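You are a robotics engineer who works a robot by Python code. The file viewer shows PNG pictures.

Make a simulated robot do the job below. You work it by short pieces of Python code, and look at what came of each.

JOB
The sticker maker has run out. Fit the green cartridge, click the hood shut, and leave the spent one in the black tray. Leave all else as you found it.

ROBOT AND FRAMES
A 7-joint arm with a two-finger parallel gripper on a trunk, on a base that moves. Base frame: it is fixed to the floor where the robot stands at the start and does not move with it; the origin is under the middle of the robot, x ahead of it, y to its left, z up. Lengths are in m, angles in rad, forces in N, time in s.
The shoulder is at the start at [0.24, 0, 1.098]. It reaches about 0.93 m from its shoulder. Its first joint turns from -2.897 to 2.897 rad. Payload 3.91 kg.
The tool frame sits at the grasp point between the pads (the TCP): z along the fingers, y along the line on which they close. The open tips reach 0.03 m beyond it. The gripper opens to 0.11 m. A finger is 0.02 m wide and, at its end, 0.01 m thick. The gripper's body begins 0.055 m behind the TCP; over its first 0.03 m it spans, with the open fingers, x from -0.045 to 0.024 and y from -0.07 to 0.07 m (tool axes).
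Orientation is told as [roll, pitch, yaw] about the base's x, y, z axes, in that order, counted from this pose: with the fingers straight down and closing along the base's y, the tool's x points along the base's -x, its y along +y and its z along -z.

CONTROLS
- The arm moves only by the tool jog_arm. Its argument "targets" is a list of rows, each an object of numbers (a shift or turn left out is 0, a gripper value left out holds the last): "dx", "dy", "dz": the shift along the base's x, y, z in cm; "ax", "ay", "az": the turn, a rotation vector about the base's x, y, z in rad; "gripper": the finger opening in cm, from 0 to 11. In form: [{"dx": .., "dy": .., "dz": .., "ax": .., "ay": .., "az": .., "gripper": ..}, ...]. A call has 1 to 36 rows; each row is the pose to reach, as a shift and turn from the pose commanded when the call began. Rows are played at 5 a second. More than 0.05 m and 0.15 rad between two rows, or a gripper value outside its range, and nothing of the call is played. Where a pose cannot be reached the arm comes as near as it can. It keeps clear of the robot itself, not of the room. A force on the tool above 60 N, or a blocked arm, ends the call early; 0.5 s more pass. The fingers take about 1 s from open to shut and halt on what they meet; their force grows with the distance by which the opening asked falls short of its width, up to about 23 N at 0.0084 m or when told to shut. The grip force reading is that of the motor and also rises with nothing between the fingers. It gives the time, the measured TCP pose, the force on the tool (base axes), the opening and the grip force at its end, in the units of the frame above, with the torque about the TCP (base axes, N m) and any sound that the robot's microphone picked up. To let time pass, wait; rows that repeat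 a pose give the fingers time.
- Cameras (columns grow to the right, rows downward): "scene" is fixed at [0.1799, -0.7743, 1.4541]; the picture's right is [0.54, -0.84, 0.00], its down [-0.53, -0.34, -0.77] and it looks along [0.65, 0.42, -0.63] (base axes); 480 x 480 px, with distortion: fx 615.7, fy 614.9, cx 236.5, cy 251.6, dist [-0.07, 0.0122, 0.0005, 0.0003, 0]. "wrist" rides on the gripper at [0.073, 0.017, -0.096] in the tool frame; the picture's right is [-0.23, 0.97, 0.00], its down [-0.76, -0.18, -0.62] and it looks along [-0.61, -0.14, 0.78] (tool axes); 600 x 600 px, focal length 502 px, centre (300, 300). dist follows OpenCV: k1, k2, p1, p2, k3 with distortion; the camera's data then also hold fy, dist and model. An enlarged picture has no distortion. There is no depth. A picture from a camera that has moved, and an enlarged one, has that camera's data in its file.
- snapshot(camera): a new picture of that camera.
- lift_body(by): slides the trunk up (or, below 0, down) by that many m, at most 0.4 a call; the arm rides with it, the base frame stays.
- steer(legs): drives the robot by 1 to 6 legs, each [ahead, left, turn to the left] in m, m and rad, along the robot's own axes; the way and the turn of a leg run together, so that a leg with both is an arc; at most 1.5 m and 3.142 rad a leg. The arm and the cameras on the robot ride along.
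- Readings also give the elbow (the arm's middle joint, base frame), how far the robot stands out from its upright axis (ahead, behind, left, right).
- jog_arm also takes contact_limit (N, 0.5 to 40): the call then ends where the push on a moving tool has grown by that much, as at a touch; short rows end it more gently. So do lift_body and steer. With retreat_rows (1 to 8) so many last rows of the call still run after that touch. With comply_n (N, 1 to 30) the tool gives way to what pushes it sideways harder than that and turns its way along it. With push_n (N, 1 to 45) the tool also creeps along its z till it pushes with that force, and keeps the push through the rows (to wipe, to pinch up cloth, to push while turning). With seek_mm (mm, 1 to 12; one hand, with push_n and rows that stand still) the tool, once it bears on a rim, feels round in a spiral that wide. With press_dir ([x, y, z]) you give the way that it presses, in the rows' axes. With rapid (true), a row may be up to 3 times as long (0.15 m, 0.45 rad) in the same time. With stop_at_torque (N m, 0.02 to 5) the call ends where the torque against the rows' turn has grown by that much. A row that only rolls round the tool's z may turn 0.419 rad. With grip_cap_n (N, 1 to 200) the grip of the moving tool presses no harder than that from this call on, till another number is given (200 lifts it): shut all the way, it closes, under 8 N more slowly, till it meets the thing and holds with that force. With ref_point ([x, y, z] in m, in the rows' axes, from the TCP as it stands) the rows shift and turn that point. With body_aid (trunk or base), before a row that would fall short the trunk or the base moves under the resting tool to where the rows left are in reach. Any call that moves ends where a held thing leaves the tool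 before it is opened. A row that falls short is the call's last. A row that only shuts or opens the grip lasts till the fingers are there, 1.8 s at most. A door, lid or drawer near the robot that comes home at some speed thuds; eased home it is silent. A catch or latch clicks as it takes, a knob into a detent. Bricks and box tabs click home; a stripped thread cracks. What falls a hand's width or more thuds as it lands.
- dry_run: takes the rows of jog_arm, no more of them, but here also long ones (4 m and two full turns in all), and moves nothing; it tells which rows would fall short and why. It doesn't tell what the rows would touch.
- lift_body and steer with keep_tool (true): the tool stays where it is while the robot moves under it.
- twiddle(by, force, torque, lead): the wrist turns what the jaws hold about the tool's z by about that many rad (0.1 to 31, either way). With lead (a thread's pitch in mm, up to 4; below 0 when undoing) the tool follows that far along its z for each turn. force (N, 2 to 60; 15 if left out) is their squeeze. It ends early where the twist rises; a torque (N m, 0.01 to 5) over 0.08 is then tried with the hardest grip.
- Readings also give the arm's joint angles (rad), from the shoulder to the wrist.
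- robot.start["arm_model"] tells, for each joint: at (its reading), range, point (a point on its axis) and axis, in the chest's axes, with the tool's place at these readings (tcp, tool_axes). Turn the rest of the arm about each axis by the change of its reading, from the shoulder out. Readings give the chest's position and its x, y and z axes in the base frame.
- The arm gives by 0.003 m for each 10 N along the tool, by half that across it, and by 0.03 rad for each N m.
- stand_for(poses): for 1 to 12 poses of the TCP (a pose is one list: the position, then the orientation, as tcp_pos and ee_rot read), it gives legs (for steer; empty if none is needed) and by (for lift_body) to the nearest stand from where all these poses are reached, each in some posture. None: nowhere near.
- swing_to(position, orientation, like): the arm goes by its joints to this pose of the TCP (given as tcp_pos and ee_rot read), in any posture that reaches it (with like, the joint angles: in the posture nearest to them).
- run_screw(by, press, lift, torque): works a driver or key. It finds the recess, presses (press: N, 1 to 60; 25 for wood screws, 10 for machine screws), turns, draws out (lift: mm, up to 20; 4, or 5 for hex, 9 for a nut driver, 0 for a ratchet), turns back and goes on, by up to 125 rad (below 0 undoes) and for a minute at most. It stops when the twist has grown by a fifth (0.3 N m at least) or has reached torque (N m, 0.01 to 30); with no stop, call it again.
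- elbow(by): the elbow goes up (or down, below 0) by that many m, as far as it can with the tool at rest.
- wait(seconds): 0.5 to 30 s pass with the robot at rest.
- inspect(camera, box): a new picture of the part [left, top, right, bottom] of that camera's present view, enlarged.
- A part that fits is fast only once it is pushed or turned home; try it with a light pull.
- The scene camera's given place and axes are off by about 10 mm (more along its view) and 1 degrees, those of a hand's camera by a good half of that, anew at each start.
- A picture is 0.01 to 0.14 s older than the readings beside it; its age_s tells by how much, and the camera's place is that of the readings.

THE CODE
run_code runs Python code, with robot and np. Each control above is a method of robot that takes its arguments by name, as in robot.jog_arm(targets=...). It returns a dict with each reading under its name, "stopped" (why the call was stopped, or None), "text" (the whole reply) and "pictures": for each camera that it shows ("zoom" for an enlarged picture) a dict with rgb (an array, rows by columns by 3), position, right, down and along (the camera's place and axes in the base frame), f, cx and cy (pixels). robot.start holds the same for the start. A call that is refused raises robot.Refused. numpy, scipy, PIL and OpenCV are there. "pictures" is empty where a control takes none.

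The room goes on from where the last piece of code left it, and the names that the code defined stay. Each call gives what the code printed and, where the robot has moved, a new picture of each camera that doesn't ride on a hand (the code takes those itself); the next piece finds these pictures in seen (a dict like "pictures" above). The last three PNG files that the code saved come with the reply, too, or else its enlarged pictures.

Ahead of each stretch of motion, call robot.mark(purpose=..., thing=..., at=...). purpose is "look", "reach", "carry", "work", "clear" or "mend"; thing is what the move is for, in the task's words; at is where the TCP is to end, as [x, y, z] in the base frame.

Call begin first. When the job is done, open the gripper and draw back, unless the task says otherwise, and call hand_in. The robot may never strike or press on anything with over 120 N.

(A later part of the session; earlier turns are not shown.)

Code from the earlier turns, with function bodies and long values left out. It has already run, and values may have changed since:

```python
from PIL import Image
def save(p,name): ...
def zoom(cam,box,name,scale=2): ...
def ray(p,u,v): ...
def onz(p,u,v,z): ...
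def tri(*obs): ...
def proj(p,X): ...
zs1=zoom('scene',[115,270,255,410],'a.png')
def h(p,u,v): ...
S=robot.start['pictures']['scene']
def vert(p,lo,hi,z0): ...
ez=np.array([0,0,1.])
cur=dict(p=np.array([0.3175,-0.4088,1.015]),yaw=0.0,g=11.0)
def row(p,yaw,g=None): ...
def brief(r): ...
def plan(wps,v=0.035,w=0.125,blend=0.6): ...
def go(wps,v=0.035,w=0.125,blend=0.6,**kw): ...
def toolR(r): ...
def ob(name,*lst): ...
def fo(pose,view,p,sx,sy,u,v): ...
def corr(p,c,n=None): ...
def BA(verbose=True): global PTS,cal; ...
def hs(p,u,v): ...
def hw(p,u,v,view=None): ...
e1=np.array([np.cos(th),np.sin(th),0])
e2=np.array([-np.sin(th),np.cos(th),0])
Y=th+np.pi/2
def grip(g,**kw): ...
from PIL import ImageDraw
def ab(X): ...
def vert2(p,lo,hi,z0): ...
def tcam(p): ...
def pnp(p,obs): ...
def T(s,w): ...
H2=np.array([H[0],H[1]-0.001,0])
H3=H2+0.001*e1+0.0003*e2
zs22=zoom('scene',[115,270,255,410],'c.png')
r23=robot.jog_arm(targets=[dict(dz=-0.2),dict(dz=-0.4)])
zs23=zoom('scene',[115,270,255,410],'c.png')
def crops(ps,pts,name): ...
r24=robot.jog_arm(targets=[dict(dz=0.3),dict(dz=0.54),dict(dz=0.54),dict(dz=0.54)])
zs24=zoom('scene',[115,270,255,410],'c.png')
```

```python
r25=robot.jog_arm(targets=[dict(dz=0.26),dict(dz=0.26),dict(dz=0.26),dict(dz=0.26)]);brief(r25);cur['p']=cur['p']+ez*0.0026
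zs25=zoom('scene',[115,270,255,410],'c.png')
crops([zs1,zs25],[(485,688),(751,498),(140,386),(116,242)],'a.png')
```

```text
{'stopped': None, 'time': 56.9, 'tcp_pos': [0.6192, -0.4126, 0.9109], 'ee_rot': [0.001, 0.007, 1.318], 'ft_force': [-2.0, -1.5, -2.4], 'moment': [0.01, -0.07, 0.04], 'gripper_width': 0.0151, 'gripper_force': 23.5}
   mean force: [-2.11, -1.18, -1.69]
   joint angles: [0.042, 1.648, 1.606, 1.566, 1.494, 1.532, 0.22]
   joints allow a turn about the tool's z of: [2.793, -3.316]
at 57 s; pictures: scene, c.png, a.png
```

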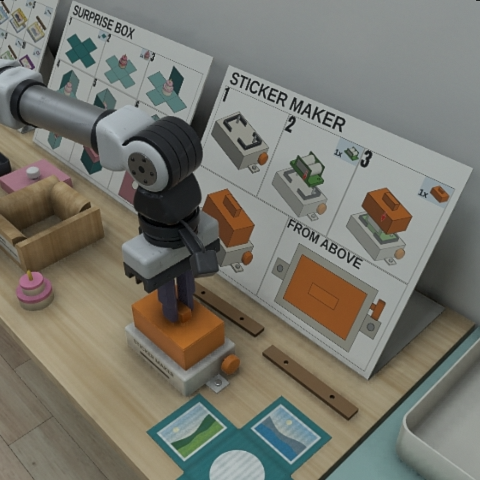

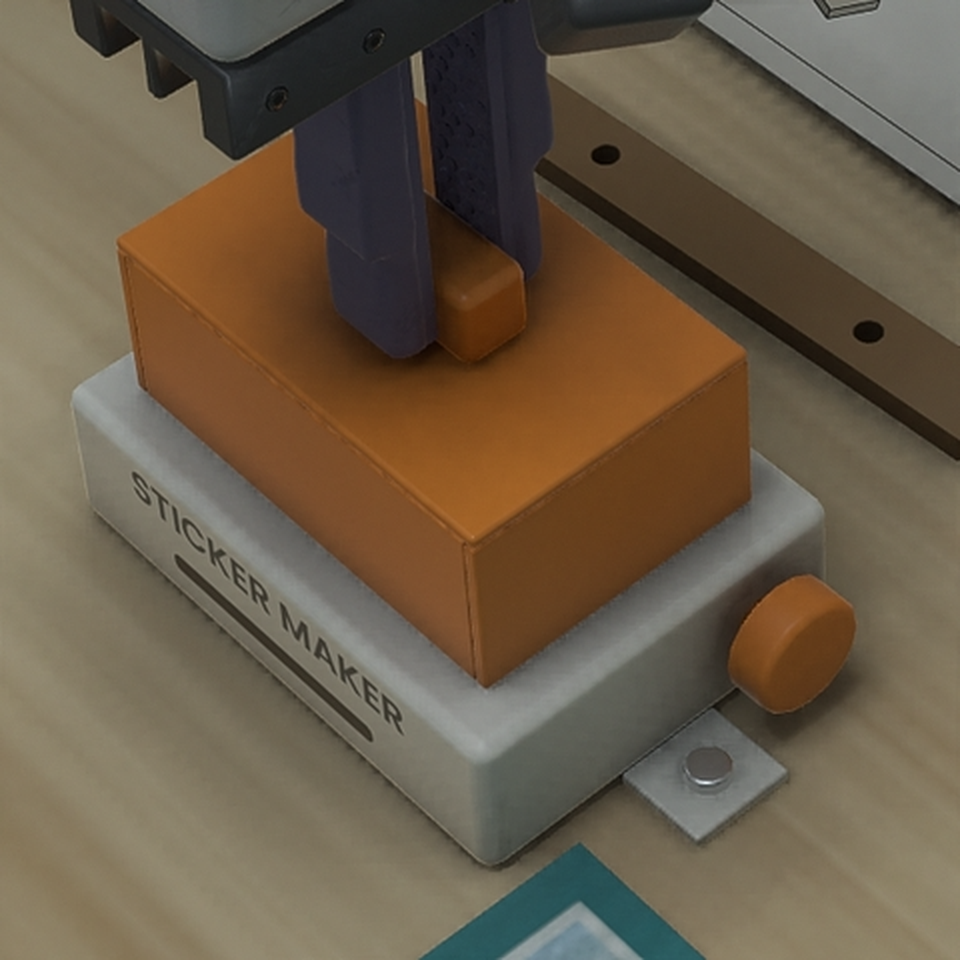

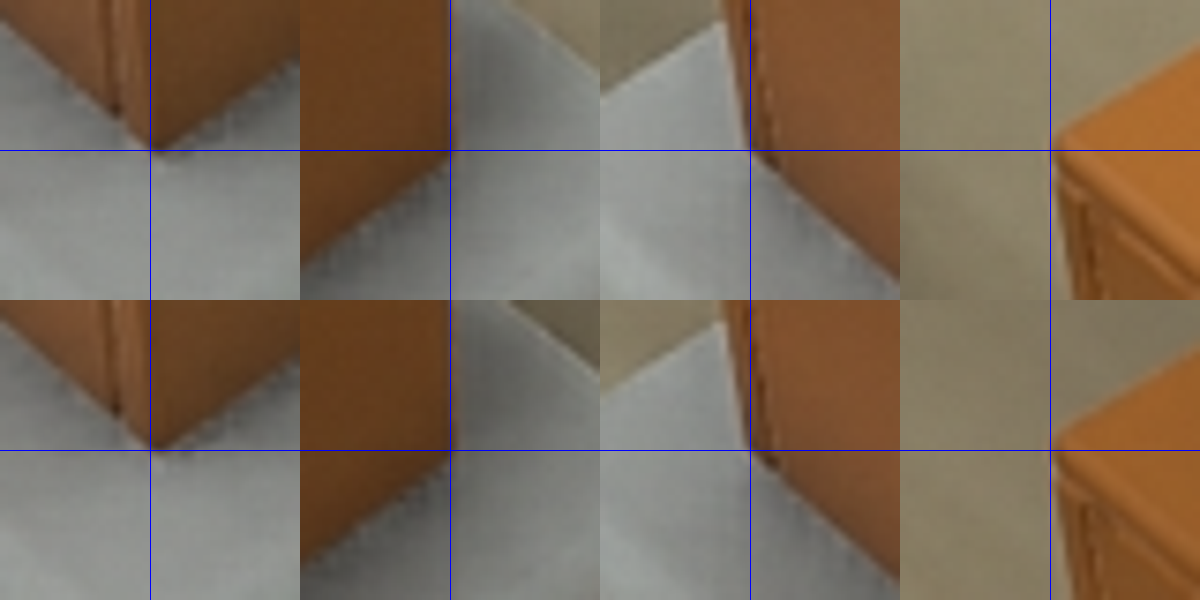

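```python
E=H3-0.06*e1+ez*1.04
robot.mark(purpose='clear',thing='hood',at=list(E))
grip(4.0)
r26=go([(H3+ez*0.96,Y,7.0),(E,Y,11.0)],v=0.03)
zs26=zoom('scene',[115,270,255,410],'c.png')
crops([zs1,zs26],[(485,688),(751,498),(387,76),(116,242)],'a.png')
s2=robot.snapshot(camera='scene')['pictures']['scene']
Image.fromarray(np.hstack([S['rgb'],s2['rgb']])).save('b.png')
```

```text
{'stopped': None, 'time': 57.7, 'tcp_pos': [0.6218, -0.4122, 0.9121], 'ee_rot': [0.001, 0.007, 1.318], 'ft_force': [-0.5, 0.6, -0.1], 'moment': [0.0, -0.02, -0.03], 'gripper_width': 0.04, 'gripper_force': 0.2}
   mean force: [-0.92, -0.32, -1.27]
   joint angles: [0.04, 1.648, 1.604, 1.564, 1.492, 1.532, 0.222]
   joints allow a turn about the tool's z of: [2.793, -3.316]
{'stopped': None, 'time': 59.6, 'tcp_pos': [0.564, -0.3962, 1.0389], 'ee_rot': [0.002, 0.0, 1.319], 'ft_force': [-0.3, 0.8, -0.7], 'moment': [0.0, 0.04, -0.03], 'gripper_width': 0.1101, 'gripper_force': 0.0}
   joint angles: [0.012, 1.813, 1.415, 1.688, 1.311, 1.691, 0.087]
   joints allow a turn about the tool's z of: [2.793, -3.142]
at 60 s; pictures: scene, c.png, a.png, b.png
```

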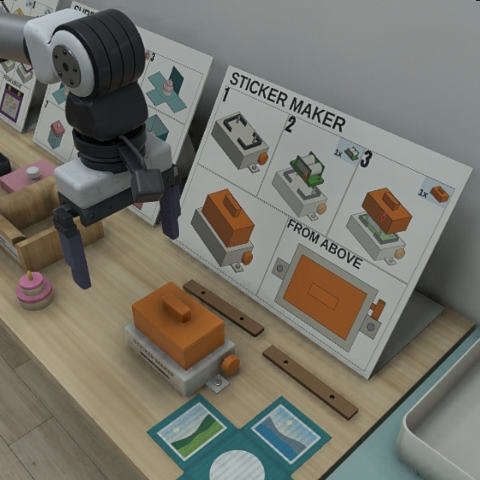

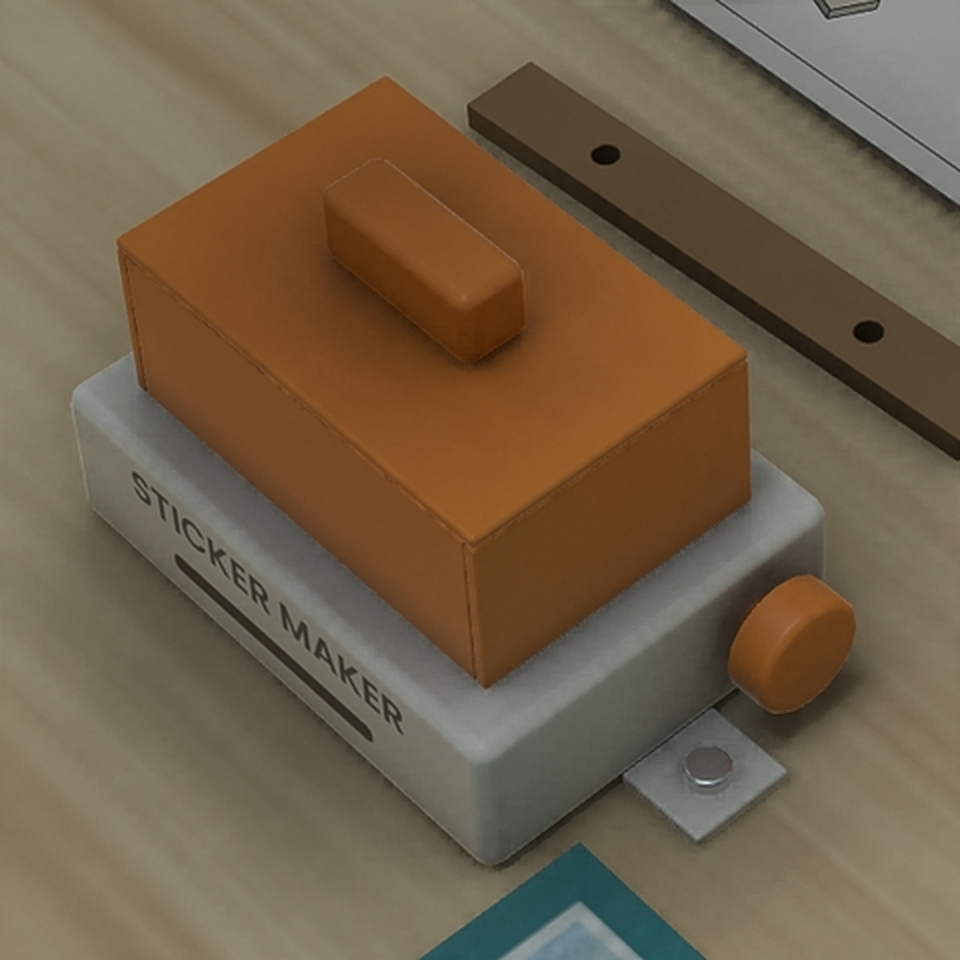

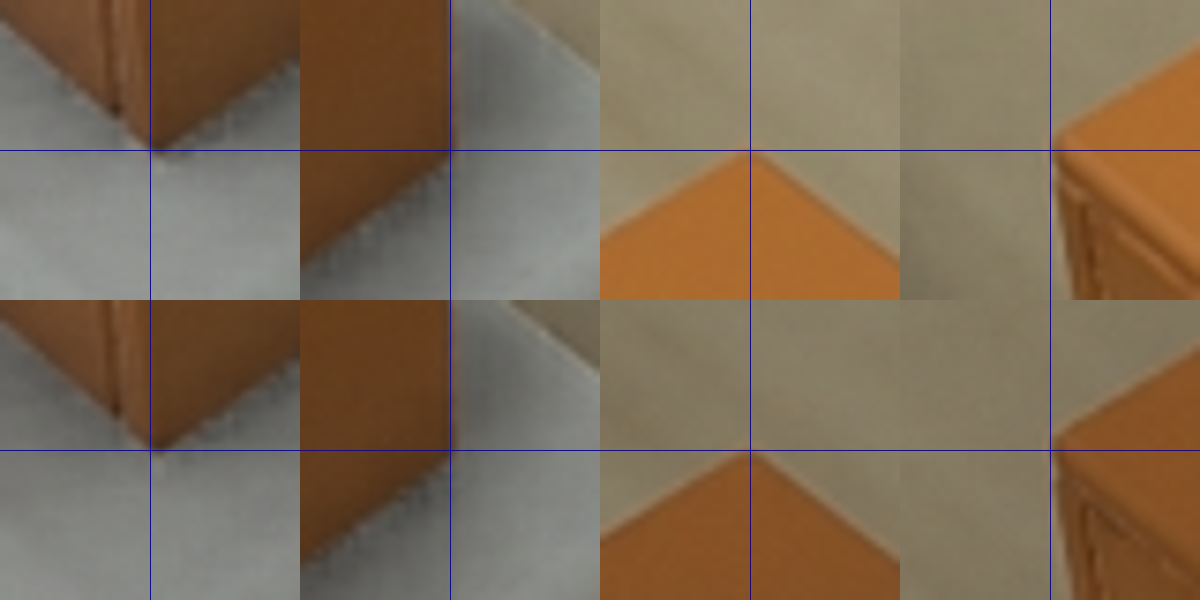

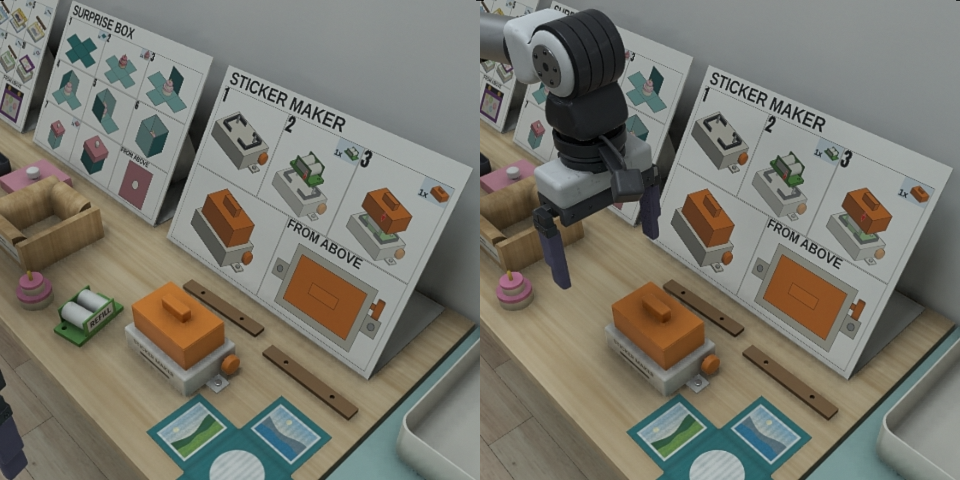

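Request:
hand_in()

```text
Handed in.
```

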